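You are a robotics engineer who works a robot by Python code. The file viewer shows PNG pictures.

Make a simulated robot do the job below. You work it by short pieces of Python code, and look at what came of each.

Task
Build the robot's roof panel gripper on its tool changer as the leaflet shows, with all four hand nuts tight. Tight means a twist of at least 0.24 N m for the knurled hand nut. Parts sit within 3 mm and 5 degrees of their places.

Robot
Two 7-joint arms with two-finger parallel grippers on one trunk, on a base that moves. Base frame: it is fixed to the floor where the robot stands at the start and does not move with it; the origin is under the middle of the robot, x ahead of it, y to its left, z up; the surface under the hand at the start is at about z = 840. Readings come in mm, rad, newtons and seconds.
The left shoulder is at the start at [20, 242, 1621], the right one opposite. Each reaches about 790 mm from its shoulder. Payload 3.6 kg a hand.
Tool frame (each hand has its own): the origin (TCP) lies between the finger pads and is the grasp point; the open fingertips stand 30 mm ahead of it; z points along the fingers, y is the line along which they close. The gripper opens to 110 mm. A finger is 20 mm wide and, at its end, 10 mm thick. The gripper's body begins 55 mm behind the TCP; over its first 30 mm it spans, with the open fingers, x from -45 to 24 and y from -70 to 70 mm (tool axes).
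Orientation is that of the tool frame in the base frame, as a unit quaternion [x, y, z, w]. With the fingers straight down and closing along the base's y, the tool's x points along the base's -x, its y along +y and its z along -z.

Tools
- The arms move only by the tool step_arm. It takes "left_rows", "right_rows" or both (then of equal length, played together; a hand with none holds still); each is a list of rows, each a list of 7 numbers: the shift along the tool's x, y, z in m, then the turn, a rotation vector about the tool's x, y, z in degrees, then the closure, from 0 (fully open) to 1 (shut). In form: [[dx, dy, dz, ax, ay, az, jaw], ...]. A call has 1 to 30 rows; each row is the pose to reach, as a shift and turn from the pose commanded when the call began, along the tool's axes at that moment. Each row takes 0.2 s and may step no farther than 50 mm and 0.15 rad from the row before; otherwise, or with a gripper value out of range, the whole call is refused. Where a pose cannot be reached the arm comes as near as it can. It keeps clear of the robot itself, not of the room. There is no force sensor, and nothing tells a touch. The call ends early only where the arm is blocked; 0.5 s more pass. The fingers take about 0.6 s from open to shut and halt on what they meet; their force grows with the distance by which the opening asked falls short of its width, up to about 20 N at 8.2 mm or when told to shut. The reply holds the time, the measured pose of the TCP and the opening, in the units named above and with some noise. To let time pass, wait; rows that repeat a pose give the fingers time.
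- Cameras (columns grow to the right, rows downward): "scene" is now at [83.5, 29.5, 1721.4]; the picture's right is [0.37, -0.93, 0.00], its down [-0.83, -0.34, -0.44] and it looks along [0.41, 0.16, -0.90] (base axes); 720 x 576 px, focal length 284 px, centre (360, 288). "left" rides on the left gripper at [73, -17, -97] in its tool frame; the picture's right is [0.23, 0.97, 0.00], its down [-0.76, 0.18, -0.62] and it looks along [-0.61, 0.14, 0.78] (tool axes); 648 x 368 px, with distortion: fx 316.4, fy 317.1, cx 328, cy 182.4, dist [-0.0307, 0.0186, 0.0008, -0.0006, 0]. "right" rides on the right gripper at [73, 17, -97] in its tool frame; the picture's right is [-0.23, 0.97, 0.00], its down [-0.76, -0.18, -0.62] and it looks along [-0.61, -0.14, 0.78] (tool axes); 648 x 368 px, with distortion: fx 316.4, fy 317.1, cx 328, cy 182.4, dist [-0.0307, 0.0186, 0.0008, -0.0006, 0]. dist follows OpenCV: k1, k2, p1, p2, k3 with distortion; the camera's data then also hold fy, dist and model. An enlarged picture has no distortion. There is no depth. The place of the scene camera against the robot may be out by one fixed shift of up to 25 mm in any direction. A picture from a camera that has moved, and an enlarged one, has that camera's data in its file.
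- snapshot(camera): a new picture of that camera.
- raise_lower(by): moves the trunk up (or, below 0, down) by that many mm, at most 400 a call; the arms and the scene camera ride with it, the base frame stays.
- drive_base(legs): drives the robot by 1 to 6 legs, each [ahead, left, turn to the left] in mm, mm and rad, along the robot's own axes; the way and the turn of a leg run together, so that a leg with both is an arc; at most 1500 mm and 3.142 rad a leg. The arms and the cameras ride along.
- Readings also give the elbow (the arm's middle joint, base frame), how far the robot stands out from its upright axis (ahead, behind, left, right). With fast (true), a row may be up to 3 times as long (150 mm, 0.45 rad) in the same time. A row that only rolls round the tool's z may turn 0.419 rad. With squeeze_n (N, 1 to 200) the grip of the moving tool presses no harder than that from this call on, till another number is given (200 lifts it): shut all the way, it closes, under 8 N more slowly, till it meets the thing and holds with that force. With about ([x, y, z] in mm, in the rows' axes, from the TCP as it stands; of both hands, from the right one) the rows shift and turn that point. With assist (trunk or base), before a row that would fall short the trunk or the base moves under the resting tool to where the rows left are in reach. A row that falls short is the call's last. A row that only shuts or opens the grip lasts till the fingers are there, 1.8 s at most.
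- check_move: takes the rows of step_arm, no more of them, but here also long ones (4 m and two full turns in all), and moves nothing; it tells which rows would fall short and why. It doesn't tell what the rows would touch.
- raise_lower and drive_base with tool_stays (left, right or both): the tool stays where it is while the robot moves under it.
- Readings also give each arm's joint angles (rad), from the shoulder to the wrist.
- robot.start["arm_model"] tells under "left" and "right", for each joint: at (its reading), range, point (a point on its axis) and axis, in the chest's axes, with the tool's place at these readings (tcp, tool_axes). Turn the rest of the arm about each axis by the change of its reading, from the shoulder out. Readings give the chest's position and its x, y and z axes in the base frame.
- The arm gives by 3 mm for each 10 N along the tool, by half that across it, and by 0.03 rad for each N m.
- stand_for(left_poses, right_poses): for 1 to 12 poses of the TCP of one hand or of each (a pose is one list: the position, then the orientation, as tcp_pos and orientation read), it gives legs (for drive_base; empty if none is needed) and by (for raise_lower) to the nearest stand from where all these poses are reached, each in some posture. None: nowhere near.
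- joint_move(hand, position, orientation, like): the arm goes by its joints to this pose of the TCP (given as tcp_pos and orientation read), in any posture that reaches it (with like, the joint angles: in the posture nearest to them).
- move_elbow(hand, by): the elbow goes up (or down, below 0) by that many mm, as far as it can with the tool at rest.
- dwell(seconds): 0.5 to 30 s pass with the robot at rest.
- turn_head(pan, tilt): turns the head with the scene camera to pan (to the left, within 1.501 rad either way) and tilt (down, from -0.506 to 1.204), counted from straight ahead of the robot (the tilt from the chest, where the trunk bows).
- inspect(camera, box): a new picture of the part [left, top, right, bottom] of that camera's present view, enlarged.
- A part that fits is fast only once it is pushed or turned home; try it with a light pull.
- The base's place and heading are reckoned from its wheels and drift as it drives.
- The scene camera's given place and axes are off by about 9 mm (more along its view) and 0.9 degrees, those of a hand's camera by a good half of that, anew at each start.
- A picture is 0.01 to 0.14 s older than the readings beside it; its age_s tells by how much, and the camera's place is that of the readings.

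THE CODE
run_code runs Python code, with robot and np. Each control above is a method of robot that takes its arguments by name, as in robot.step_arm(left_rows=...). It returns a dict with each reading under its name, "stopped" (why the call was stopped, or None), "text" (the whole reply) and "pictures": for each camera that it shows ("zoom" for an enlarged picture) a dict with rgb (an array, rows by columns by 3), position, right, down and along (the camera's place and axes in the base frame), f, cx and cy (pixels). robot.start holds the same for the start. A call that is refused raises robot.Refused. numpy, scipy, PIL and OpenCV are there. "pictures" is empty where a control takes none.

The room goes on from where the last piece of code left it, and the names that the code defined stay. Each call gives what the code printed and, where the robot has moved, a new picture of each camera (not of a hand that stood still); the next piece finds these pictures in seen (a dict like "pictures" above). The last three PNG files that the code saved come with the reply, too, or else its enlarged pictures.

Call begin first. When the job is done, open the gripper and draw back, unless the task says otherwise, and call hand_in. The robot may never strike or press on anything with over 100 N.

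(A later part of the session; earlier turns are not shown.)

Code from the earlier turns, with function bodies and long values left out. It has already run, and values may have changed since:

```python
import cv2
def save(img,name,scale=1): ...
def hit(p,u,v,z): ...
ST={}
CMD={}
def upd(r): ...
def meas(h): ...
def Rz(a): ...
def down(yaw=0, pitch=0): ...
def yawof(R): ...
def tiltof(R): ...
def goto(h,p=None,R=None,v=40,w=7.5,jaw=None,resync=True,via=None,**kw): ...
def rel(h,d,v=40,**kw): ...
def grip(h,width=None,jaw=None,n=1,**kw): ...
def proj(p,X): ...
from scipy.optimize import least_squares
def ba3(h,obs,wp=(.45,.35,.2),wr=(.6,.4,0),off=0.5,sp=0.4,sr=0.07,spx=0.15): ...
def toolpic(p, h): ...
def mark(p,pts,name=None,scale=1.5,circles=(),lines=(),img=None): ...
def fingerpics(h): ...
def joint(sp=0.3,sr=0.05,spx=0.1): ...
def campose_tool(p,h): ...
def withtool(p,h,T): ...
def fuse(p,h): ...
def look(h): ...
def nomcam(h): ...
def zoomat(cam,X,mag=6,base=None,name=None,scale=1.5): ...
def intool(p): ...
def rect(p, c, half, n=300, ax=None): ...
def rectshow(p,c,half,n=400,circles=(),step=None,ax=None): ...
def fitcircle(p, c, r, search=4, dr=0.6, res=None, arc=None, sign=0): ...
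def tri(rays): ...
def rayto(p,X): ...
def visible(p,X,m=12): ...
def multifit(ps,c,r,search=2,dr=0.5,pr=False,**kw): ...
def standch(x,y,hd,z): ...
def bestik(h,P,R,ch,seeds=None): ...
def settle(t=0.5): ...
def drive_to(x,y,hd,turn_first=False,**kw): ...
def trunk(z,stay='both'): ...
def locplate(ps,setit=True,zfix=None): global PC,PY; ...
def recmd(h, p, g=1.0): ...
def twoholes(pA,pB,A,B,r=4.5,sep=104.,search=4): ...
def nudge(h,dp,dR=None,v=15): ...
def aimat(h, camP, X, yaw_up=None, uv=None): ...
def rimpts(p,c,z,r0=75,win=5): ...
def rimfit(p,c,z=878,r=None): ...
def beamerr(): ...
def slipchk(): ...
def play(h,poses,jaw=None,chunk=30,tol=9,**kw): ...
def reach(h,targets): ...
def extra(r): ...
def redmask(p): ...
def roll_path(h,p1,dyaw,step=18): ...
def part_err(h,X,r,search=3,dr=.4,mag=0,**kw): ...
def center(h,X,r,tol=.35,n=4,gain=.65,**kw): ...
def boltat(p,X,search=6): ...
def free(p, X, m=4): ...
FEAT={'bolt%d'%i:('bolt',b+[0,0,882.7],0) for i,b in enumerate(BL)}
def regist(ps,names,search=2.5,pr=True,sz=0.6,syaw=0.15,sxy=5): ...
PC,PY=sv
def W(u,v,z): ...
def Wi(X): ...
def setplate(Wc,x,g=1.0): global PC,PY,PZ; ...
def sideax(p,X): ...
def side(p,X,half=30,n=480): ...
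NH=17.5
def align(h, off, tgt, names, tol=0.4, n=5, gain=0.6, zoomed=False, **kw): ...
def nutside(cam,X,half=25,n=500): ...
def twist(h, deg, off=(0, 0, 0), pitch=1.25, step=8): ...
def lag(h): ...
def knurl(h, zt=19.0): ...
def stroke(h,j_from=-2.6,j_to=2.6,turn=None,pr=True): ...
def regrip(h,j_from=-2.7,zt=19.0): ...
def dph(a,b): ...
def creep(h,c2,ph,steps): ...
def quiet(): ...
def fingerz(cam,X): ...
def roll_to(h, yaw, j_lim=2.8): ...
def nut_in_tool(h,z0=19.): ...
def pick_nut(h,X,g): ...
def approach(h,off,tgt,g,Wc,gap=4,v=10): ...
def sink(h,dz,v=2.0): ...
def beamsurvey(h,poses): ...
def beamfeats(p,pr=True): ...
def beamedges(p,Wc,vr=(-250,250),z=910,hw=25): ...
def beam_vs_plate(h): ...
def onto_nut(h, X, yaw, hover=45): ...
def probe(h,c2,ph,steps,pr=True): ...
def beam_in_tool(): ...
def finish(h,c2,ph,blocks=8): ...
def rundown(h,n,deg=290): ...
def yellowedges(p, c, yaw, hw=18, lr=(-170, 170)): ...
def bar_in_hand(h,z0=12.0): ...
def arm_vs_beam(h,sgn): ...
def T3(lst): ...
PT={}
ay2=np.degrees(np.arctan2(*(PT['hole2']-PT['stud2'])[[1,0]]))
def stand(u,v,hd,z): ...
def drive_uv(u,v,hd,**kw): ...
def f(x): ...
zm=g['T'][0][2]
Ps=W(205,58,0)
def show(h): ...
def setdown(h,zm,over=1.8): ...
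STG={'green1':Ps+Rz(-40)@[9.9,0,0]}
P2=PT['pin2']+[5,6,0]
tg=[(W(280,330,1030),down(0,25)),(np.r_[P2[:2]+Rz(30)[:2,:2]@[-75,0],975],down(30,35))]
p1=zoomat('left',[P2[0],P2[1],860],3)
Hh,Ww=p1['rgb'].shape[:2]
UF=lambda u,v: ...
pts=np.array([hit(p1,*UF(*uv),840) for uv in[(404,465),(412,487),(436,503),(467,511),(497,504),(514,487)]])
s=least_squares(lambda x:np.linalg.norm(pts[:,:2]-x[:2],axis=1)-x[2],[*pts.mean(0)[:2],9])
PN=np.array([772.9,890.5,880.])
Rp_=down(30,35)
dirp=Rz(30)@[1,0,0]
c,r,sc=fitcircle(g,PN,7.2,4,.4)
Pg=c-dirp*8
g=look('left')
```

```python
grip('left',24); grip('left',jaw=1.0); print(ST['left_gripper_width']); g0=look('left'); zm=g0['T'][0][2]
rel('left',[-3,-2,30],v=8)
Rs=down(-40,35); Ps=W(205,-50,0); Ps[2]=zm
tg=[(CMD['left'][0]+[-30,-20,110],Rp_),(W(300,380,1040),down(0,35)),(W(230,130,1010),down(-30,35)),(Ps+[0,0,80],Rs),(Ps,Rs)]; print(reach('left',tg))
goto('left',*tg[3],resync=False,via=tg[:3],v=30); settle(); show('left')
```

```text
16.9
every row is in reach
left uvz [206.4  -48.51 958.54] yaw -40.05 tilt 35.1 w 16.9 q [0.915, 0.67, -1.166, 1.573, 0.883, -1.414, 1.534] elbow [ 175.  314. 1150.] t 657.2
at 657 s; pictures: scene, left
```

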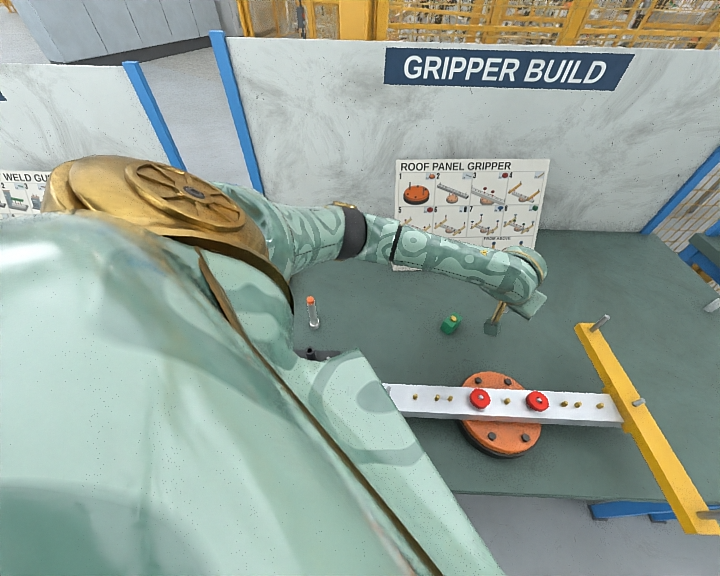

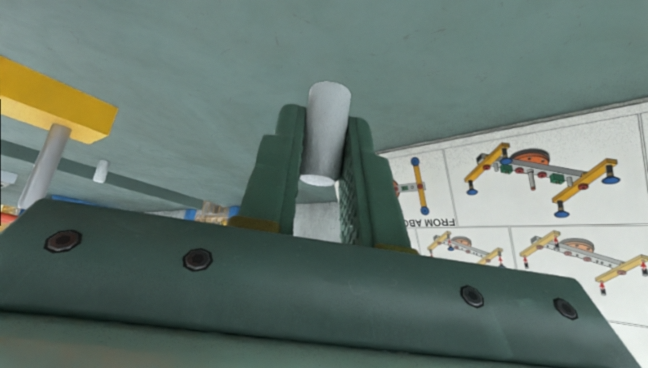

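```python
setdown('left',zm,over=0.5)
play('left',[CMD['left']]*4,jaw=[1-16/110,1-19/110,1-24/110,1-44/110]); settle()
rel('left',-CMD['left'][1][:,2]*35+[0,0,10],v=10); rel('left',[0,0,75],v=25); settle()
gs=look('left'); STG['pin2']=Ps+Rz(-40)@[8,0,0]; save(gs['rgb'],'b.png')
G2=PT['green2']+[0,5,0]
tg=[(W(200,300,1040),down(0,10)),(np.r_[G2[:2]-[15,0],985],down(10,0))]; print(reach('left',tg+[(np.r_[G2[:2],876],down(10,0))]))
goto('left',*tg[1],resync=False,via=tg[:1]); settle(); show('left')
g2=zoomat('left',G2-[0,0,15],3.5); save(rectshow(g2,[G2[0],G2[1],874],40,480),'a.png')
```

```text
set down at 878.8 expected 878.1135131728311 cmd 877.1878492536563
every row is in reach
left uvz [189.91 611.57 984.44] yaw 10.10 tilt 0.1 w 44.2 q [0.791, 2.251, -1.981, 1.99, 1.955, -0.473, 0.628] elbow [  71.  637. 1438.] t 671.0
at 671 s; pictures: scene, left, b.png, a.png
```

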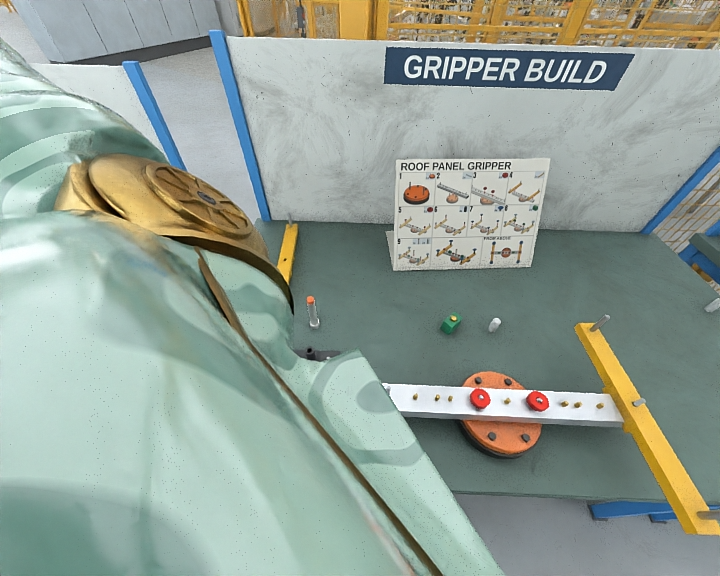

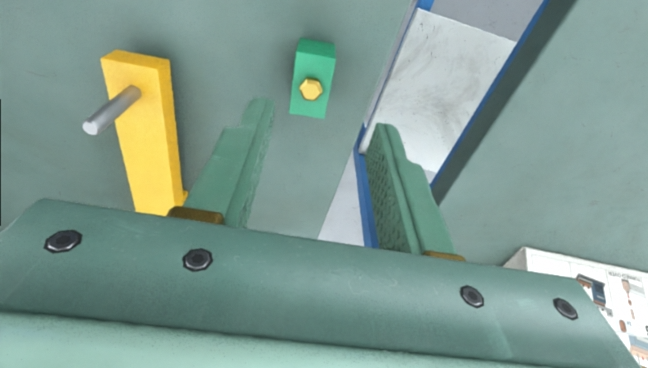

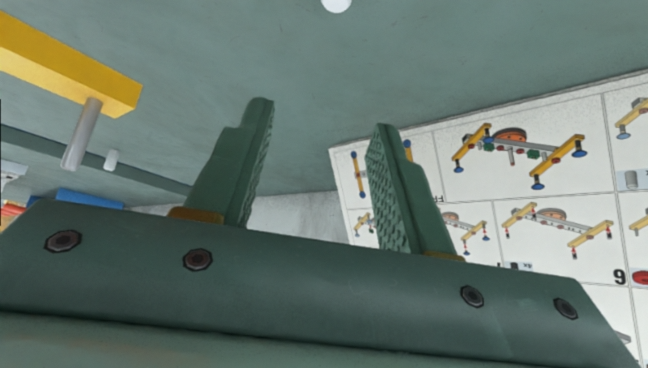

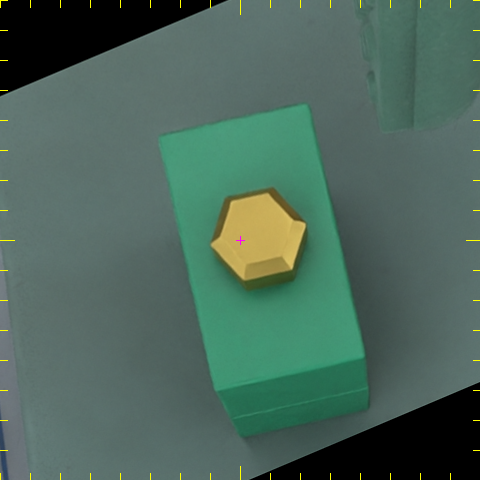

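```python
def fitrect(p,c,yaw,L=22,B=13,search=4,dyaw=6):
    c=np.array(c,float); half=34+search; n=400; res=2*half/n
    im=cv2.GaussianBlur(rect(p,c,half,n).astype(np.float32),(0,0),1.5); gx=-cv2.Sobel(im,cv2.CV_32F,0,1); gy=-cv2.Sobel(im,cv2.CV_32F,1,0)
    t=np.linspace(-.85,.85,16); o=np.ones(16)
    P=np.vstack([np.c_[L*o,B*t],np.c_[-L*o,B*t],np.c_[L*t,B*o],np.c_[L*t,-B*o]]); N=np.repeat([[1,0],[1,0],[0,1],[0,1]],16,0).astype(float)
    def score(G):
        ca,sa=np.cos(np.radians(G[2]))[:,None],np.sin(np.radians(G[2]))[:,None]; k=G[3][:,None]
        x=G[0][:,None]+k*(ca*P[:,0]-sa*P[:,1]); y=G[1][:,None]+k*(sa*P[:,0]+ca*P[:,1]); nx=ca*N[:,0]-sa*N[:,1]; ny=sa*N[:,0]+ca*N[:,1]
        mu=(n/2-.5-y/res).astype(np.float32); mv=(n/2-.5-x/res).astype(np.float32)
        a=cv2.remap(gx,mu,mv,cv2.INTER_LINEAR); b=cv2.remap(gy,mu,mv,cv2.INTER_LINEAR)
        return np.sqrt(np.linalg.norm(a*nx[...,None]+b*ny[...,None],axis=2)).mean(1)
    best=np.array([0,0,yaw,.99]); st=np.array([.4,.4,1,.01]); rg=np.array([search,search,dyaw,.01])
    for it in range(3):
        G=[g.ravel() for g in np.meshgrid(*[best[k]+np.arange(-np.round(rg[k]/st[k]),np.round(rg[k]/st[k])+1)*st[k] for k in range(4)],indexing='ij')]
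        sc=np.concatenate([score([g[i:i+20000] for g in G]) for i in range(0,len(G[0]),20000)]); k=sc.argmax(); best=np.array([g[k] for g in G]); rg=st.copy(); st=st/3
    return c+[best[0],best[1],0],best[2],best[3],sc[k]
c,yw,k,sc=fitrect(g2,[G2[0],G2[1],874],12,search=6); print(c,yw,k,sc,G2)
recmd('left',g2,.7); grip('left',48)
goto('left',[c[0],c[1],935],down(yw),resync=False,v=20)
goto('left',[c[0],c[1],879],down(yw),resync=False,v=12); settle(); show('left')
g=look('left'); c,yw2,k,sc=fitrect(g,c,yw); print(c,yw2,k,g['T'][1].T@(c-g['T'][0])); assert np.linalg.norm((c-g['T'][0])[:2])<3
grip('left',32); grip('left',jaw=1.0); print(ST['left_gripper_width']); zm=g['T'][0][2]
rel('left',[0,0,30],v=10)
Rs=down(-50); Ps=W(135,95,0); Ps[2]=zm
tg=[(CMD['left'][0]+[0,0,120],CMD['left'][1]),(W(190,300,1030),down(-20)),(Ps+[0,0,110],Rs),(Ps,Rs)]; print(reach('left',tg))
goto('left',*tg[2],resync=False,via=tg[:2],v=30); settle(); show('left')
```

```text
[508.34 847.22 874.  ] 12.777777777777777 0.9877777777777778 9.628963614468168 [509.58 850.78 880.72]
left uvz [203.   608.96 879.64] yaw 12.52 tilt 0.3 w 48.1 q [0.895, 1.892, -2.246, 1.73, 1.957, -0.223, 0.632] elbow [ 137.  615. 1351.] t 674.8
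[508.34 847.53 874.  ] 12.222222222222221 1.0022222222222223 [ 0.8  -1.18  6.04]
25.8
every row is in reach
left uvz [135.2   96.47 991.14] yaw -50.05 tilt 0.4 w 25.7 q [0.756, 0.862, -0.888, 1.934, 1.777, -2.101, 1.585] elbow [ 187.  381. 1157.] t 683.4
at 683 s; pictures: scene, left
```

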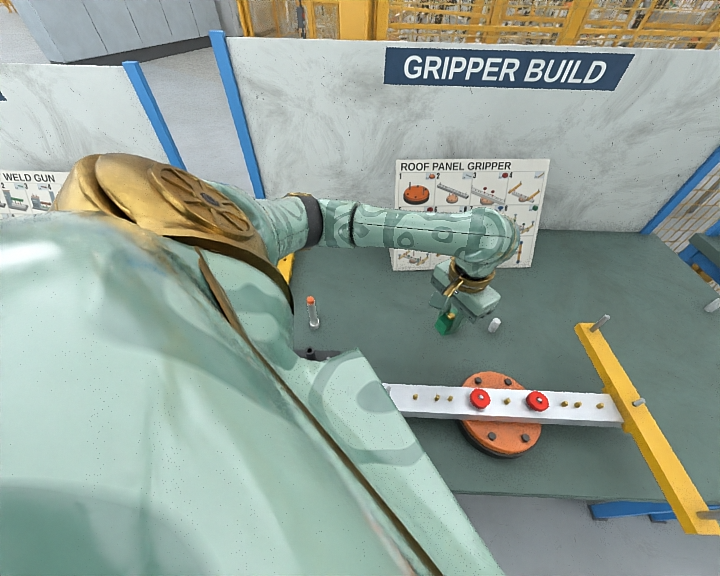

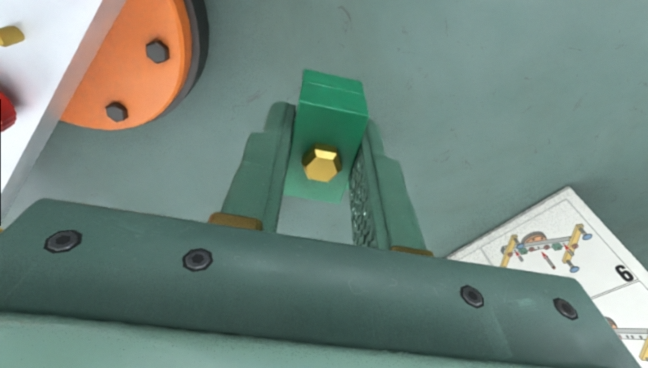

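```python
Ps=W(132,72,0); Ps[2]=zm
goto('left',Ps+[0,0,100],Rs,resync=False); settle()
setdown('left',zm); grip('left',48); rel('left',[0,0,120],v=25); STG['green2']=Ps.copy()
H2=PT['hole2']+[-1,2,0]; H2[2]=872
tg=[(W(220,330,1030),down(-10)),(np.r_[H2[:2],985],down(ay2))]; print(reach('left',tg+[(np.r_[H2[:2],884],down(ay2))]))
goto('left',*tg[1],resync=False,via=tg[:1]); grip('left',60); settle(); show('left')
e,H2,g=part_err('left',H2,4.5,search=7,dr=.5,sign=1); o,ay2=yellowedges(g,H2,ay2)
```

```text
set down at 879.8 expected 880.0309466656136 cmd 875.7664975186489
every row is in reach
left uvz [396.73 507.52 986.04] yaw 10.55 tilt 0.4 w 59.7 q [0.48, 1.782, -1.264, 1.307, 2.358, -1.0, 0.712] elbow [ 178.  569. 1352.] t 696.2
part [711.5  766.44 872.  ] r 4.31 sc 10.8 tool [712.05 768.28 985.91] err [-0.99 -1.32] in tool [  1.21  -1.12 113.92]
bar: side offset -0.14 yaw 11.313 halfwidth 18.17 n 110 res 0.05 l -38..127
at 696 s; pictures: scene, left
```

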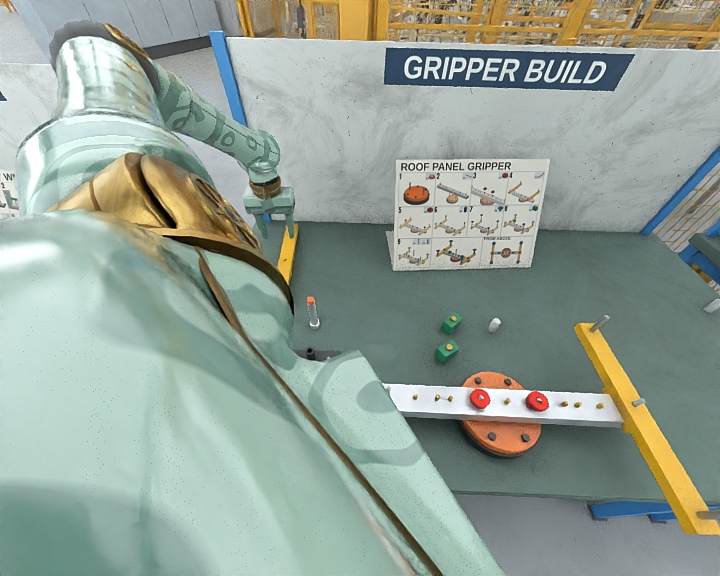

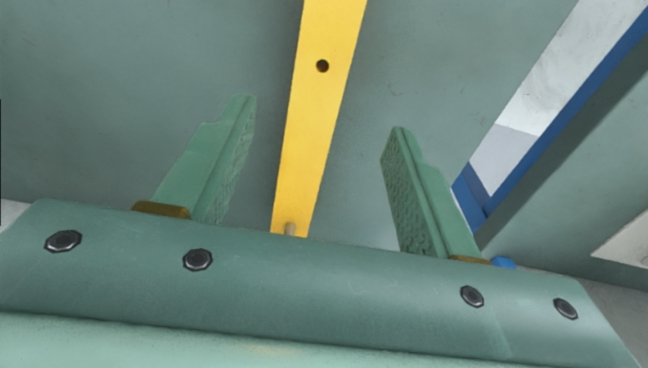

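```python
recmd('left',g,.8)
goto('left',[H2[0],H2[1],884.5],down(ay2),resync=False,v=14); settle(); show('left')
H2,g=center('left',H2,4.5,tol=.9,n=3,search=4,dr=.5,sign=1); o,a=yellowedges(g,H2,ay2); print('yaw diff',a-yawof(g['T'][1]),g['T'][1][:,2]*1000)
assert abs(g['T'][0][2]-884)<2.5
grip('left',42); grip('left',jaw=1.0); print(ST['left_gripper_width'])
bar_in_hand('left')
rel('left',[0,0,30],v=8); settle(); cb,ab=bar_in_hand('left'); quiet()
```

```text
left uvz [396.19 506.27 884.84] yaw 11.14 tilt 0.3 w 59.7 q [0.422, 1.515, -1.316, 1.054, 2.347, -0.873, 0.606] elbow [ 194.  539. 1275.] t 699.0
part [711.95 765.79 872.  ] r 4.46 sc 9.1 tool [711.76 766.96 884.67] err [ 0.17 -1.21] in tool [ 0.07 -1.22 12.67]
part [713.15 765.55 872.  ] r 4.43 sc 9.2 tool [713.31 765.61 884.35] err [-0.18 -0.11] in tool [ 0.2  -0.07 12.35]
bar: side offset -0.12 yaw 11.322 halfwidth 18.11 n 58 res 0.04 l -56..31
yaw diff 0.23138374569610143 [   1.68    3.7  -999.99]
35.6
hole [ 1.    0.03 12.  ] r 4.50 edges y0 -0.06 angle 0.074 hw 17.93 n 40 x -31..44 -> top [ 0.74  0.08 12.41]
hole [ 1.02  0.02 12.  ] r 4.50 edges y0 -0.06 angle 0.059 hw 17.91 n 40 x -31..44 -> top [ 0.68  0.08 12.54]
at 703 s; pictures: scene, left, a.png
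```

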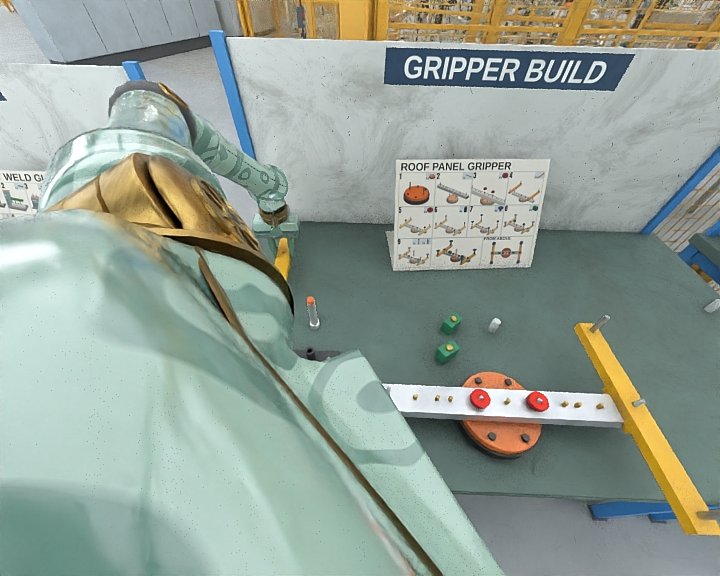

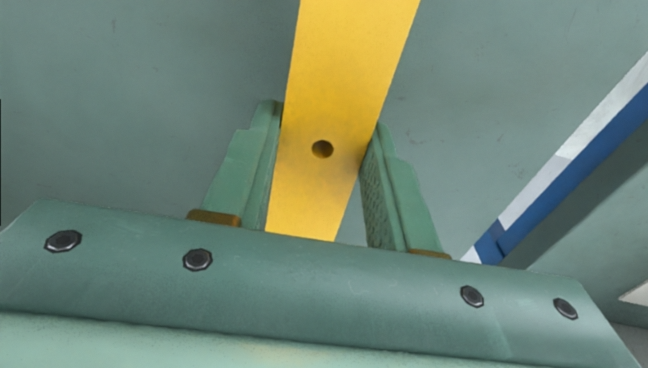

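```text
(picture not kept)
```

```python
tg=[(np.r_[CMD['left'][0][:2],1035],CMD['left'][1]),(W(230,330,1040),down(-15)),(W(197,130,1040),down(PY-58))]; print(reach('left',tg))
goto('left',*tg[2],resync=False,via=tg[:2],v=20,w=4); show('left')
trunk(1400,stay=None)
drive_uv(-303,0,0,turn_first=True)
upd(robot.turn_head(pan=0.0,tilt=0.95)); show('left'); show('right'); print(Wi([*ST['robot x, y, heading'][:2],0]))
bar_in_hand('left'); quiet()
```

```text
every row is in reach
left uvz [ 197.86  129.5  1040.54] yaw -51.95 tilt 0.3 w 35.7 q [0.771, 1.005, -0.742, 1.908, 1.962, -2.192, 1.443] elbow [ 203.  417. 1190.] t 710.8
trunk None [39.2, 477.0, 1400.4]
drive None [66.7, 187.5, 0.096] [77.2, 193.7, 1401.1]
left uvz [ 112.23  336.26 1124.54] yaw 4.81 tilt 0.3 w 35.7 q [1.03, 1.08, -1.131, 1.857, 1.932, -1.925, 1.33] elbow [-123.  503. 1320.] t 720.3
right uvz [  -2.3  -479.09 1196.14] yaw 19.92 tilt 0.1 w 109.8 q [0.119, 1.913, -0.407, 2.037, 2.143, -1.365, 0.473] elbow [-263. -537. 1498.] t 720.3
[-306.5    -1.48    0.04]
hole [ 1.03  0.02 12.  ] r 4.52 edges y0 -0.04 angle 0.025 hw 17.90 n 40 x -31..44 -> top [ 0.63  0.1  12.64]
at 720 s; pictures: scene, right, left, a.png
```

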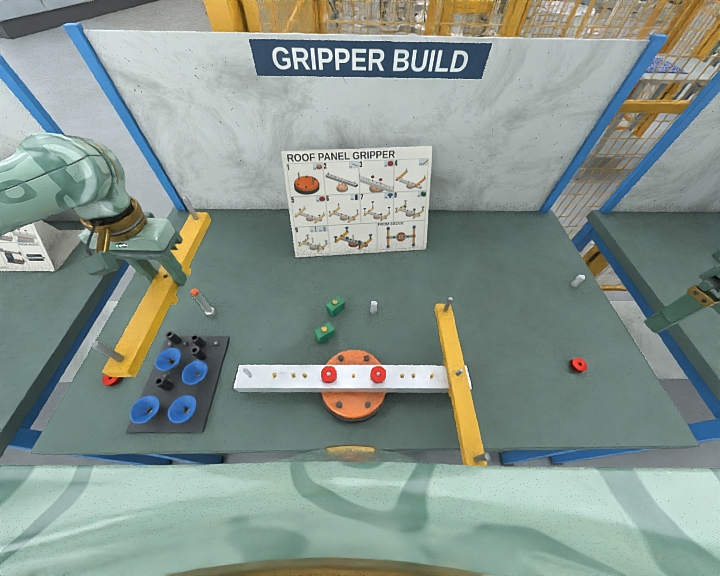

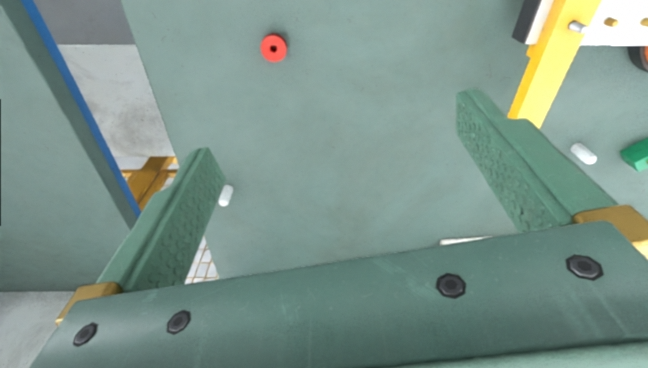

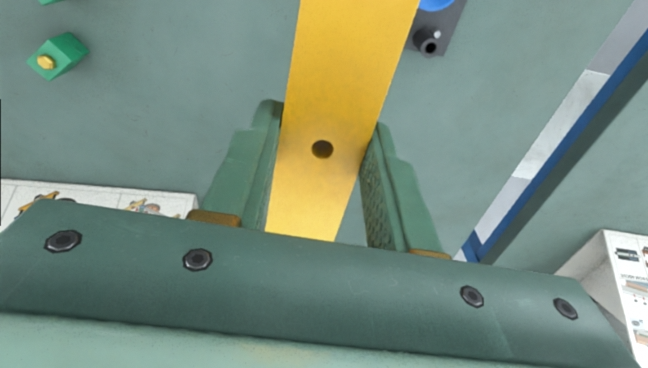

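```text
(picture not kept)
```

```python
Rc_=down(PY)
goto('left',W(0,265,1014),Rc_,resync=False,v=20,via=[(W(0,265,1080),Rc_)]); settle(); show('left')
g=look('left'); LP=['eL','p168','p128','p104']
Wc,x=regist(g,LP,sz=2,search=8,syaw=1,sxy=10)
save(mark(g,[Wc(*FEAT[k][1]) for k in LP]),'a.png')
```

```text
left uvz [  -2.03  261.67 1013.54] yaw 6.31 tilt 0.2 w 35.7 q [0.726, 1.061, -1.283, 2.15, 1.473, -1.672, 1.599] elbow [-152.  504. 1271.] t 724.6
regist [-0.98 -1.    0.36 -0.05] {'eL': 0.04, 'p168': 0.06, 'p128': 0.07, 'p104': 0.07}
at 725 s; pictures: scene, left, a.png
```

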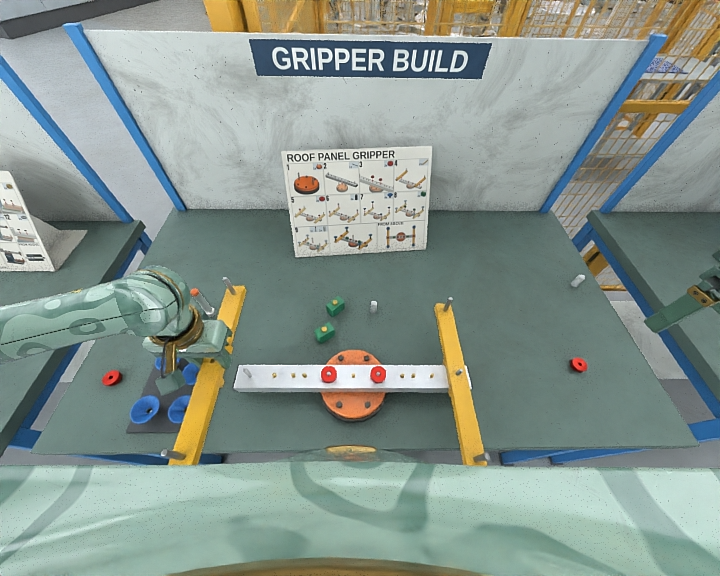

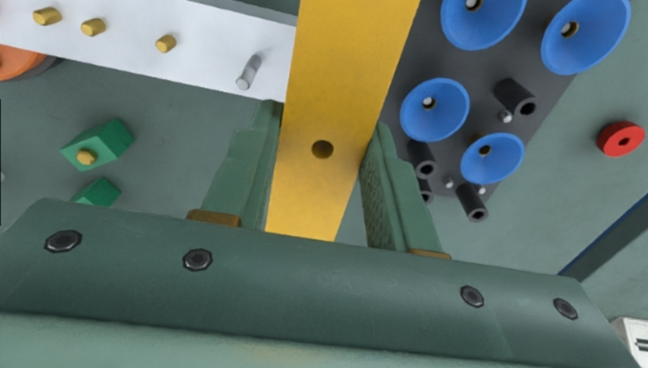

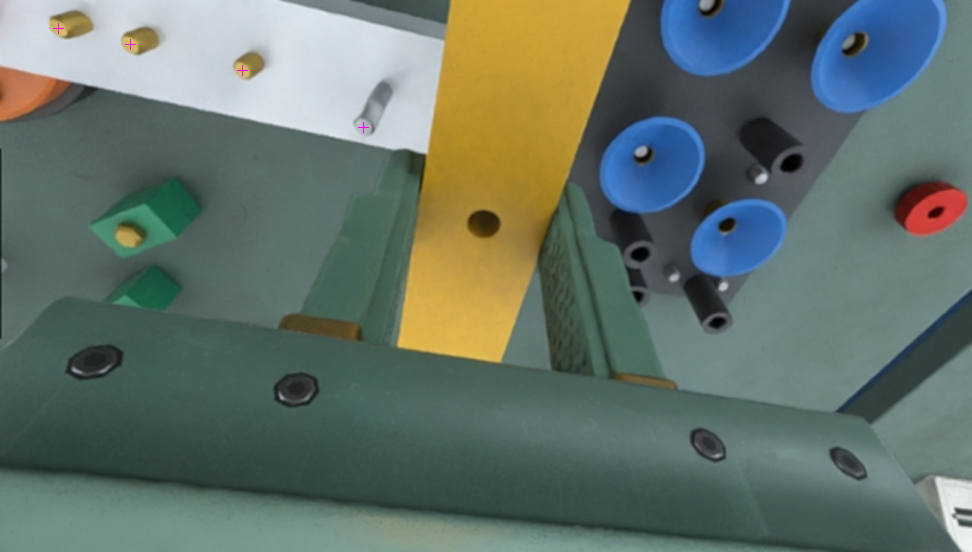

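```python
setplate(Wc,x,.7)
OFFB=np.array([0.8,0.0,32.3]); LP3=['p168','p128','p104']
def baryaw(g,Wc,ab): return yawof(g['T'][1])-ab-np.degrees(np.arctan2(*(Wc(1,0,0)-Wc(0,0,0))[[1,0]]))
g=look('left'); Wc,x=regist(g,LP,sz=1.5); print(baryaw(g,Wc,.05))
approach('left',OFFB,(-0.3,220,950.5),g,Wc,gap=5)
e,g,Wc=align('left',OFFB,(-0.3,220,950.5),LP3,syaw=.3); print('bar yaw',baryaw(g,Wc,.05))
assert np.linalg.norm(e[:2])<.8
d=sink('left',7-e[2],2.5); assert d>4.5-e[2]
bar_in_hand('left')
d=sink('left',19,4); assert d>16
g=look('left'); Wc,x=regist(g,LP3,sz=1.5,syaw=.5); e=Rz(-PY)@(Wc(-.3,220,910)-g['T'][0]-g['T'][1]@OFFB); print('err',e,'bar yaw',baryaw(g,Wc,.05)); quiet()
```

```text
PC [370.53 221.11   0.  ] PY 6.06 PZ 0.21
regist [-0.77  0.33  1.11  0.02] {'eL': 0.16, 'p168': 0.25, 'p128': 0.12, 'p104': 0.19}
0.10564508837114417
regist [ 0.01 -0.35 -0.5  -0.21] {'p168': 0.05, 'p128': 0.05, 'p104': 0.02}
err uvz [ 0.51 -0.08 -6.95] tilt [-4.34  0.32]
regist [ 0.32  0.23  0.28 -0.22] {'p168': 0.06, 'p128': 0.09, 'p104': 0.05}
err uvz [-0.14 -1.25 -7.23] tilt [-4.37  0.52]
regist [-0.23  0.46  0.3  -0.13] {'p168': 0.03, 'p128': 0.04, 'p104': 0.03}
err uvz [-0.77 -0.1  -6.12] tilt [-3.89 -0.23]
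regist [ 0.23 -0.16 -0.51 -0.17] {'p168': 0.04, 'p128': 0.05, 'p104': 0.05}
err uvz [ 0.16 -0.27 -6.63] tilt [-3.97  0.39]
bar yaw 0.2630782262094131
asked 13.6 got 13.7 cmd-meas [0.74 2.38 0.12]
hole [ 1.05  0.   12.  ] r 4.52 edges y0 -0.04 angle 0.059 hw 17.88 n 40 x -31..44 -> top [ 0.57  0.09 12.76]
asked 19.0 got 16.9 cmd-meas [ 1.74  2.48 -1.98]
regist [-0.19  0.32  0.7  -0.25] {'p168': 0.02, 'p128': 0.01, 'p104': 0.02}
err [  0.73   0.31 -15.44] bar yaw 0.24339973209099597
at 734 s; pictures: scene, left, a.png
```

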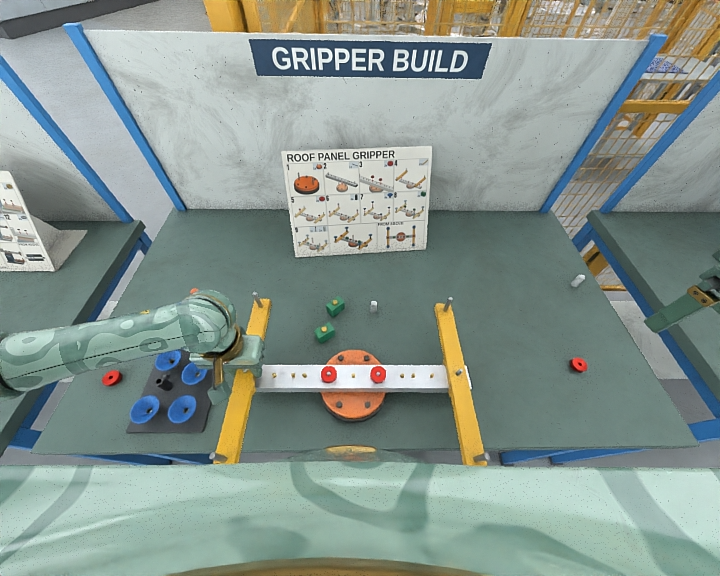

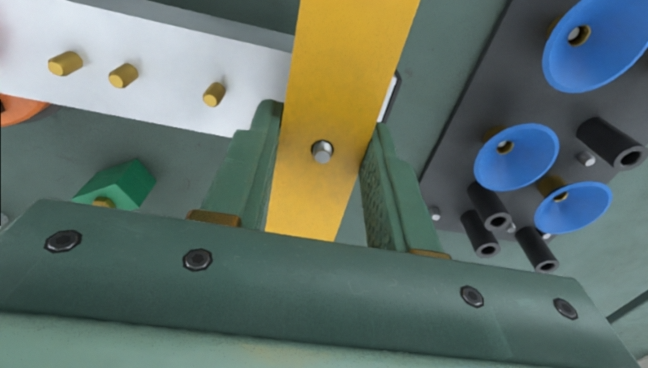

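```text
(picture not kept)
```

```python
nudge('left',Rz(PY)@[.6,.2,0],Rz(-.15))
d=sink('left',15.5,2)
g=look('left'); Wc,x=regist(g,LP3,sz=1.5,syaw=.5); e=Rz(-PY)@(Wc(-.3,220,910)-g['T'][0]-g['T'][1]@OFFB); print('err',e,'bar yaw',baryaw(g,Wc,.05))
assert e[2]>-2
d=sink('left',2.5,1)
g=look('left'); Wc,x=regist(g,LP3,sz=1.5,syaw=.5); e=Rz(-PY)@(Wc(-.3,220,910)-g['T'][0]-g['T'][1]@OFFB); print('err',e,'bar yaw',baryaw(g,Wc,.05))
rel('left',[0,0,1.5],v=1); grip('left',48); rel('left',[0,0,75],v=20); grip('left',110)
goto('left',W(10,215,1045),down(PY),resync=False); settle()
g,Wc,x=arm_vs_beam('left',1)
```

```text
asked 15.5 got 15.8 cmd-meas [ 1.82  3.24 -0.78]
regist [-0.52 -0.39 -0.5  -0.09] {'p168': 0.02, 'p128': 0.05, 'p104': 0.02}
err [-0.1  -0.16  0.03] bar yaw 0.24670246984694266
asked 2.5 got 0.1 cmd-meas [ 1.82  3.24 -3.18]
regist [-0.43 -0.04 -0.73 -0.13] {'p168': 0.04, 'p128': 0.08, 'p104': 0.04}
err [-0.08 -0.21  0.02] bar yaw 0.2950082351770851
regist [ 0.57  0.52  0.86 -0.13] {'p168': 0.2, 'p128': 0.23, 'p104': 0.29, 'eL': 0.14}
bar: side offset -0.16 yaw 6.309 halfwidth 18.00 n 57 res 0.08 l -35..133
arm minus beam yaw 0.38
at 743 s; pictures: scene, left
```

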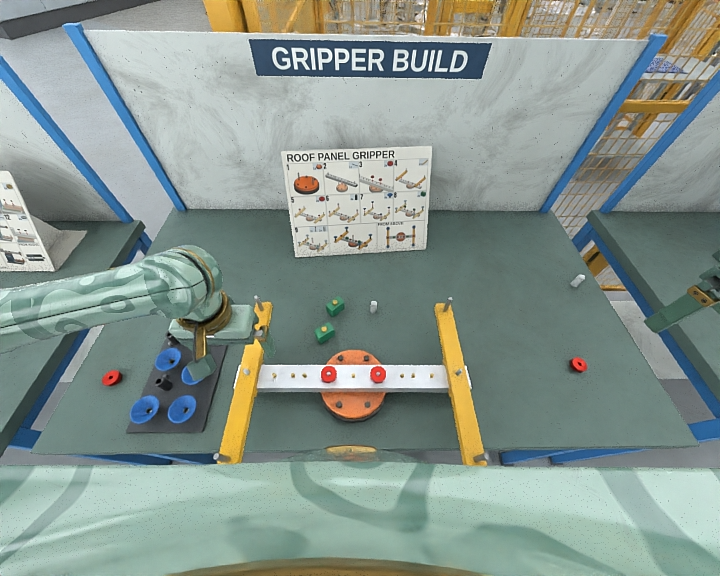

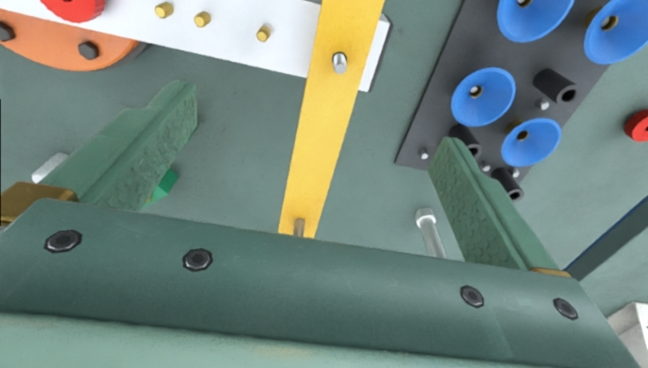

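```python
def jj(h): return ST[h+'_joint angles'][6]*(1 if h=='right' else -1)
def regrip(h,j_from=-2.6,zt=19.0):
    grip(h,46)
    back=np.degrees(jj(h)-j_from)
    if abs(back)>2: play(h,roll_path(h,CMD[h][0],back,22))
    settle()
    for i in range(3):
        c,k,ph,amp,g=knurl(h); c2=hit(intool(g),*proj(intool(g),c),k); d=CMD[h][1]@np.array([c2[0],c2[1],k-zt])
        if (np.hypot(*c2[:2])<.65 and abs(k-zt)<1.0) or i==2: break
        nudge(h,.7*d); settle()
    grip(h,jaw=1.0); c,k,ph,amp,g=knurl(h); print('regrip',c2,'phase %.1f lag %.2f w %.1f'%(ph,lag(h),ST[h+'_gripper_width']))
    return c2,ph
def finish(h,c2,ph,blocks=8):
    n=0
    for i in range(blocks):
        if jj(h)>2.2: c2,ph=regrip(h,j_from=-1.0)
        ph,adv=probe(h,c2,ph,[6]*5); n=n+1 if adv<3 else 0
        if n>=2: return True
    return False
setplate(Wc,x*[1,1,1,0],.4)
N4=hit(g,637,124,857.5); print(Wi(N4))
tg=[(np.r_[N4[:2],1030],down(20)),(np.r_[N4[:2]-[6,2],950],down(20))]; print(reach('left',tg+[(np.r_[N4[:2],876],down(20))]))
goto('left',*tg[1],resync=False,via=tg[:1]); grip('left',56); settle(); show('left')
e,N4,g=part_err('left',N4,16.7,search=8)
c=pick_nut('left',N4,g); quiet()
```

```text
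PC [370.61 221.3    0.  ] PY 6.06 PZ 0.55
[ 14.29 541.12 856.95]
every row is in reach
left uvz [  4.8  539.   950.15] yaw 20.15 tilt 0.2 w 55.9 q [0.536, 1.361, -1.197, 1.482, 1.691, -1.04, 0.668] elbow [-219.  543. 1329.] t 747.8
part [320.42 768.33 857.5 ] r 15.59 sc 2.5 tool [318.5  757.5  951.12] err [ 1.84 11.16] in tool [-5.58  9.83 93.59]
nut in tool [ 1.9  -0.3  23.26]
nut in tool [-0.42  1.37 23.51]
nut in tool [ 1.83 -0.43 19.39]
nut in tool [ 1.26  1.74 19.61]
held [-0.56 -2.06 21.42] w 31.5
at 756 s; pictures: scene, left, a.png
```

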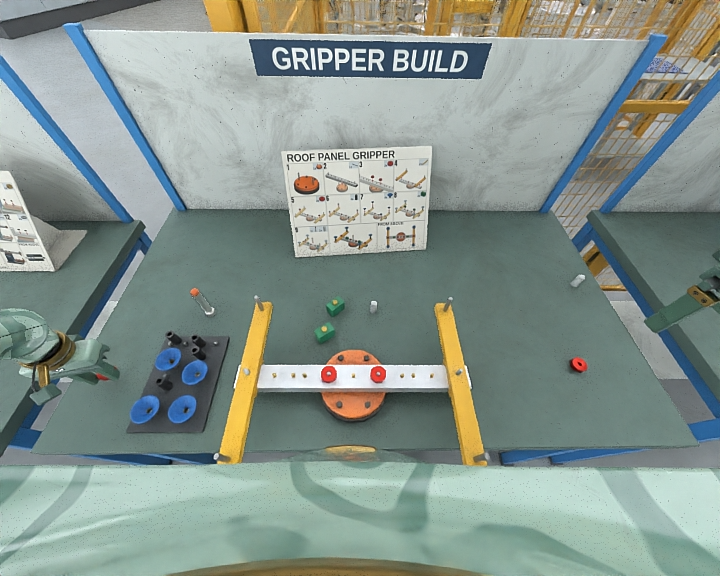

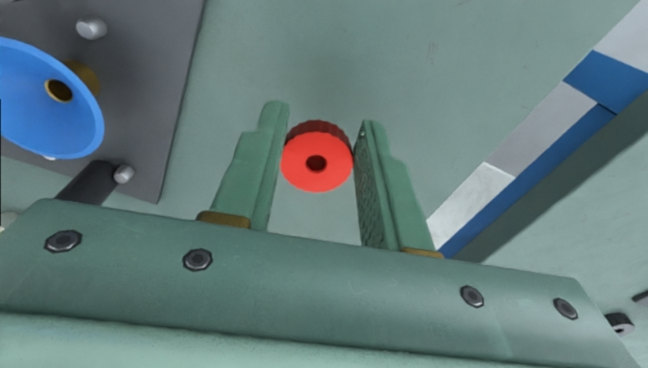

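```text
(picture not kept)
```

```python
g=zoomat('left',meas('left')[0]+meas('left')[1]@[-4,0,19],3); t=intool(g)
print(fitcircle(t,[-5,0,19],16.7,10,.8),fitcircle(t,[-5,0,19],5.1,10,.4))
save(rectshow(t,[0,0,19],35,560),'a.png'); save(g['rgb'],'b.png',1.3); show('left')
```

```text
(array([-11.67,  -0.11,  19.  ]), np.float64(16.477777777777774), 12.92103484663311) (array([-11.72,  -0.17,  19.  ]), np.float64(5.1), 13.264211828500928)
left uvz [  6.37 549.09 906.45] yaw 20.15 tilt 0.2 w 31.5 q [0.49, 1.246, -1.19, 1.3, 1.682, -0.974, 0.557] elbow [-204.  529. 1292.] t 755.8
at 756 s; pictures: a.png, b.png
```

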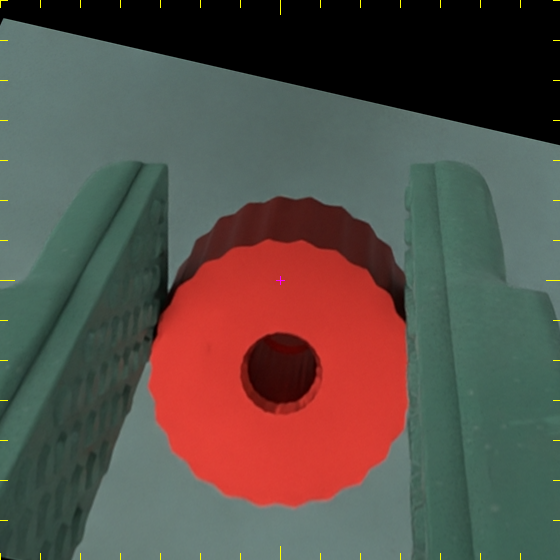

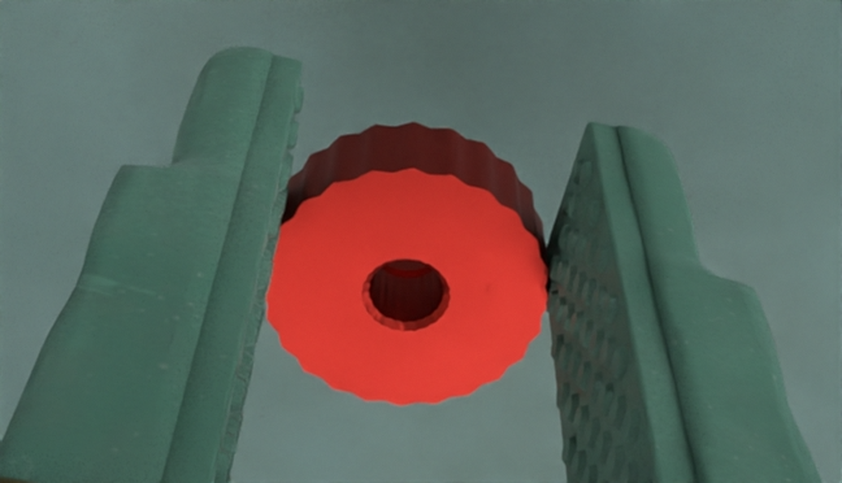

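```python
def knurl(h,zt=19.0,search=2.5):
    g=zoomat(h,meas(h)[0]+meas(h)[1]@[0,0,zt],3); t=intool(g)
    c,r,sc=fitcircle(t,[0.3,0,zt],16.75,search,.4)
    if sc<5: c,r,sc=fitcircle(t,[0.3,0,zt],16.75,9,.6); print('wide search',c,r,sc)
    assert sc>5,'nut not found'
    k=(zt-t['position'][2])*16.68/r+t['position'][2]
    f=redmask(t); a=np.radians(np.arange(128,233,.5)); rr=np.arange(r-2,r+2,.05); rad=[]
    for ai in a:
        uv=proj(t,np.c_[c[0]+rr*np.cos(ai),c[1]+rr*np.sin(ai),zt+0*rr])-.5
        v=cv2.remap(f,uv[None,:,0].astype(np.float32),uv[None,:,1].astype(np.float32),cv2.INTER_LINEAR)[0]
        lo,hi=v[-8:].mean(),v[:8].mean(); rad.append(np.clip((v-lo)/(hi-lo+1e-6),0,1).sum()*.05)
    rad=np.array(rad); rad-=np.polyval(np.polyfit(a,rad,2),a)
    ph=(-np.degrees(np.angle((rad*np.exp(-1j*24*a)).sum()))/24)%15
    return c,k,ph,sc,g
def part_err(h,X,r,search=3,dr=.4,mag=0,minsc=4.5,**kw):
    g=look(h) if mag==0 else zoomat(h,X,mag)
    c,rr,sc=fitcircle(g,X,r,search,dr,**kw); Tp,TR=g['T']
    a=Tp+TR[:,2]*(c[2]-Tp[2])/TR[2,2]; e=c-a
    print('part',c,'r %.2f sc %.1f'%(rr,sc),'tool',Tp,'err',e[:2],'in tool',TR.T@(c-Tp))
    assert sc>minsc,'poor fit'
    return e,c,g
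rel('left',[0,0,-26],v=6); rel('left',[0,0,-4.8],v=1.5); settle(); show('left')
grip('left',50); settle()
e,N4,g=part_err('left',meas('left')[0]+meas('left')[1]@[-12,0,19],16.6,search=6)
nudge('left',e*.95,v=5); settle()
c=pick_nut('left',N4,look('left')); quiet()
```

```text
left uvz [  7.09 547.31 876.35] yaw 20.15 tilt 0.0 w 31.5 q [0.471, 1.161, -1.189, 1.178, 1.677, -0.932, 0.49] elbow [-201.  515. 1269.] t 759.0
part [331.53 770.88 857.4 ] r 16.78 sc 10.3 tool [319.65 766.48 875.74] err [11.91  4.4 ] in tool [-12.69   0.02  18.33]
nut in tool [ 1.17 -0.03 22.36]
nut in tool [ 0.02  0.79 20.06]
held [-0.07  0.   19.83] w 33.1
at 767 s; pictures: scene, left, a.png
```

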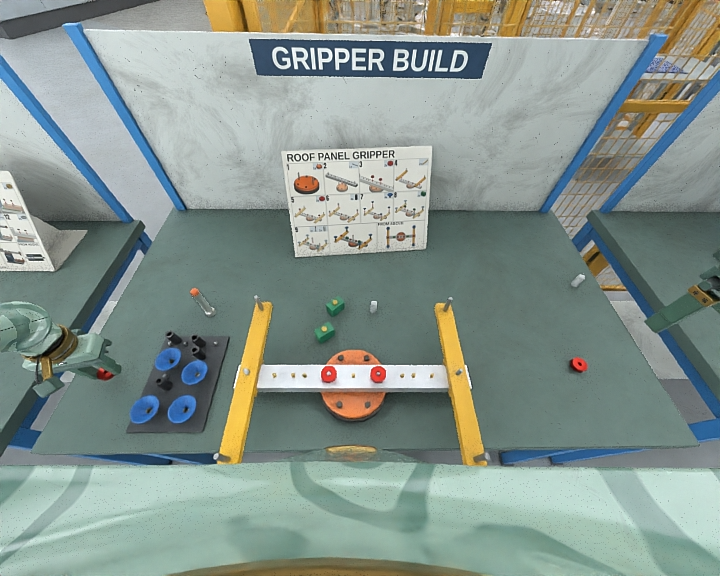

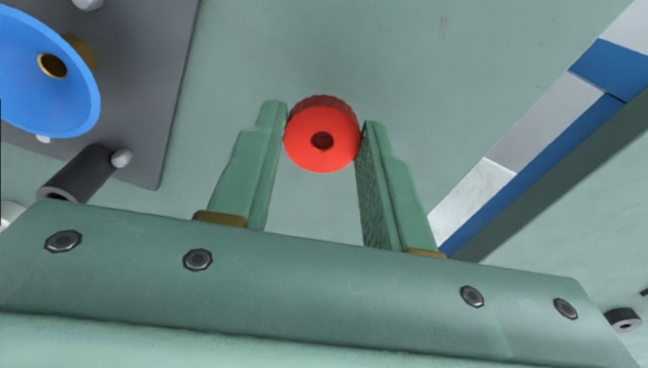

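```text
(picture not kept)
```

```python
OFF=np.array([c[0]+.3,0,c[2]-.5+NH])
goto('left',W(0,220,1030),down(42),resync=False,via=[(np.r_[CMD['left'][0][:2],1030],down(20))],v=30); settle(); show('left')
g=look('left'); Wc,x=regist(g,LP,sz=1.5)
approach('left',OFF,(-0.3,220,950.5),g,Wc)
e,g,Wc=align('left',OFF,(-0.3,220,950.5),LP3,syaw=.3)
```

```text
left uvz [  -1.23  219.75 1027.65] yaw 41.84 tilt 0.2 w 33.1 q [0.782, 0.946, -1.307, 2.183, 1.525, -1.801, 2.391] elbow [-129.  478. 1254.] t 771.8
regist [-0.91  0.43 -0.31  0.14] {'eL': 0.1, 'p168': 0.1}
regist [1.38 0.55 0.02 0.  ] {'p168': 0.0}
err uvz [ 0.25  0.8  -5.52] tilt [ 0.67 -4.05]
regist [-0.43  0.1  -0.    0.  ] {'p168': 0.0}
err uvz [-0.25 -0.26 -4.01] tilt [ 1.09 -3.52]
at 775 s; pictures: scene, left
```

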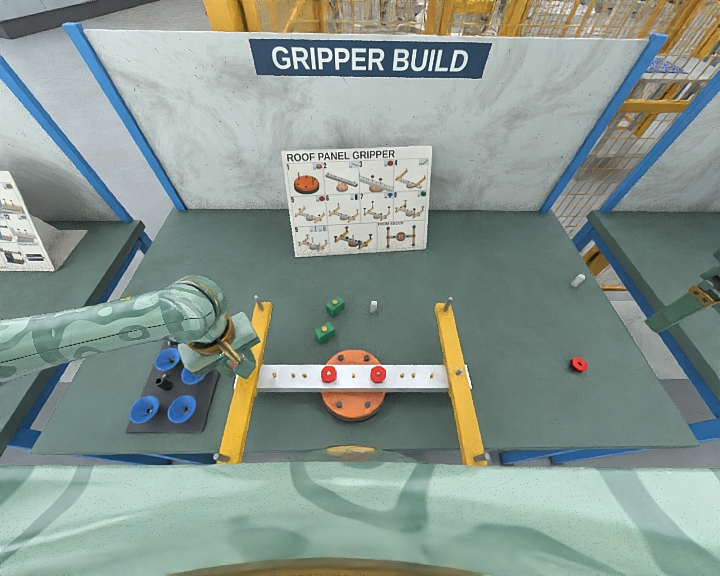

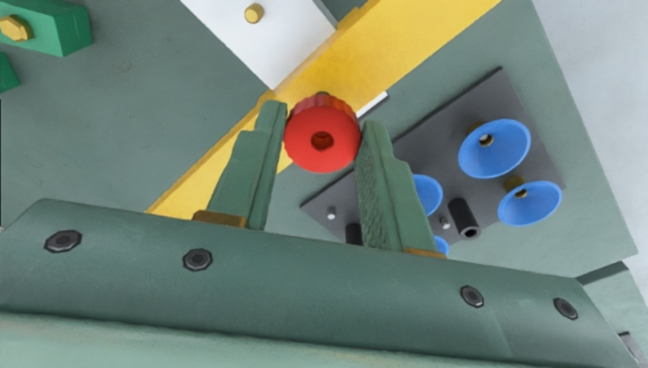

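```python
def start_nut(h,gap,off,deg=275):
    d=sink(h,gap+6.5); assert d>gap+4,'did not go over the stud'
    d=sink(h,11,1.5); c,ph,g=nut_in_tool(h); print('nut',c,'top z',Wi(g['T'][0]+g['T'][1]@c))
    assert abs(c[2]-(off[2]-NH+.5))<2.2
    twist(h,min(deg,np.degrees(2.6-jj(h))),off); settle(); c,ph,g=nut_in_tool(h); print('nut',c,'top z',Wi(g['T'][0]+g['T'][1]@c),'lag',lag(h)); show(h)
start_nut('left',-e[2],OFF); quiet()
```

```text
asked 10.5 got 8.8 cmd-meas [-0.1   0.77  0.1 ]
asked 11.0 got 10.4 cmd-meas [ 0.2   0.77 -0.5 ]
nut [-0.07  0.03 20.06] top z [ -0.05 220.4  951.96]
nut [-0.04 -0.   20.06] top z [ -0.08 220.06 950.62] lag -0.23259909395233666
left uvz [  0.06 219.62 969.95] yaw 126.77 tilt 0.2 w 33.1 q [0.935, 0.906, -1.642, 2.044, 1.347, -1.494, -2.475] elbow [-102.  470. 1265.] t 788.2
at 788 s; pictures: scene, left, a.png
```

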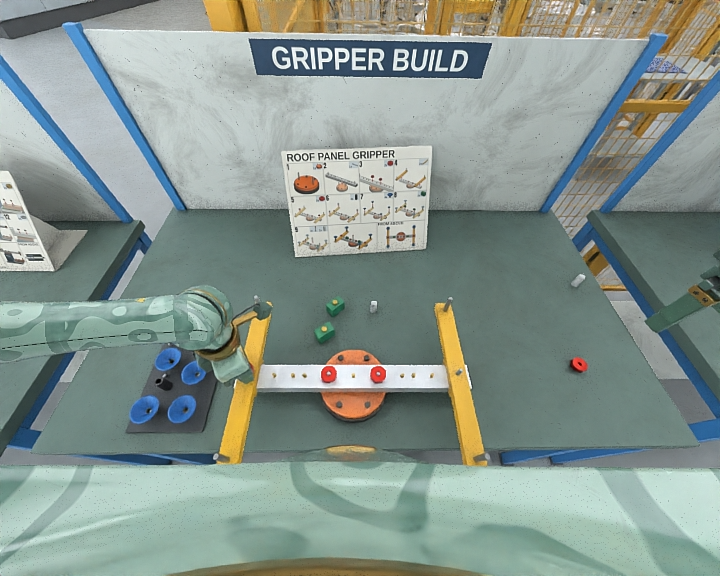

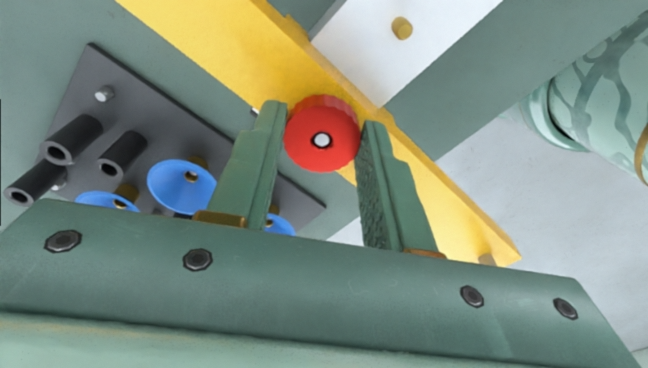

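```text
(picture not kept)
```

```python
def rundown(h,n,deg=290):
    for i in range(n):
        c2,ph=regrip(h,j_from=-2.6)
        twist(h,deg,c2); c,p2,g=nut_in_tool(h); print('  stroke',deg,'lag %.2f phase %.1f'%(lag(h),p2),'J7',ST[h+'_joint angles'][6],'top',Wi(g['T'][0]+g['T'][1]@c))
        if lag(h)>.55: break
    return c2,p2
c2,ph=rundown('left',4); quiet()
```

```text
regrip [-0.1  -0.37 18.51] phase 11.5 lag -0.16 w 32.4
  stroke 290 lag -0.27 phase 10.4 J7 -2.457 top [ -0.55 219.85 949.22]
regrip [-0.4   0.45 18.29] phase 14.9 lag -0.32 w 33.0
  stroke 290 lag -0.42 phase 15.0 J7 -2.468 top [ -0.37 220.02 949.34]
regrip [ 0.49  0.16 18.73] phase 5.0 lag -0.40 w 32.9
  stroke 290 lag -0.35 phase 4.6 J7 -2.47 top [ -0.87 219.46 947.46]
regrip [-0.15  0.24 19.17] phase 10.2 lag -0.24 w 32.2
  stroke 290 lag 0.01 phase 9.5 J7 -2.457 top [ -0.49 220.13 945.83]
at 845 s; pictures: scene, left, a.png
```

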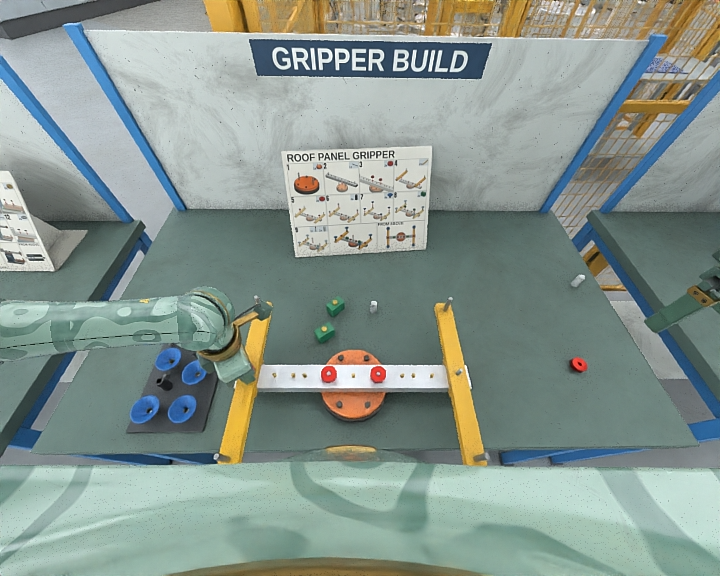

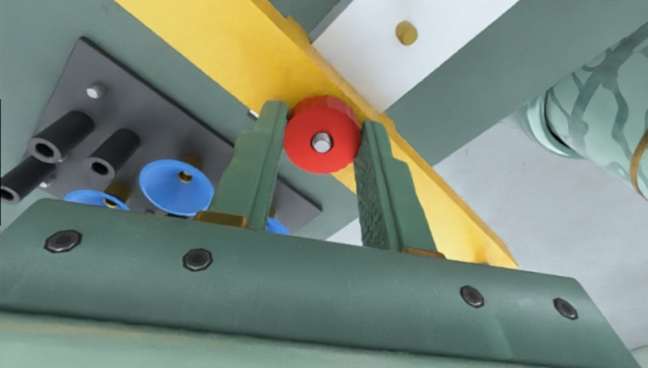

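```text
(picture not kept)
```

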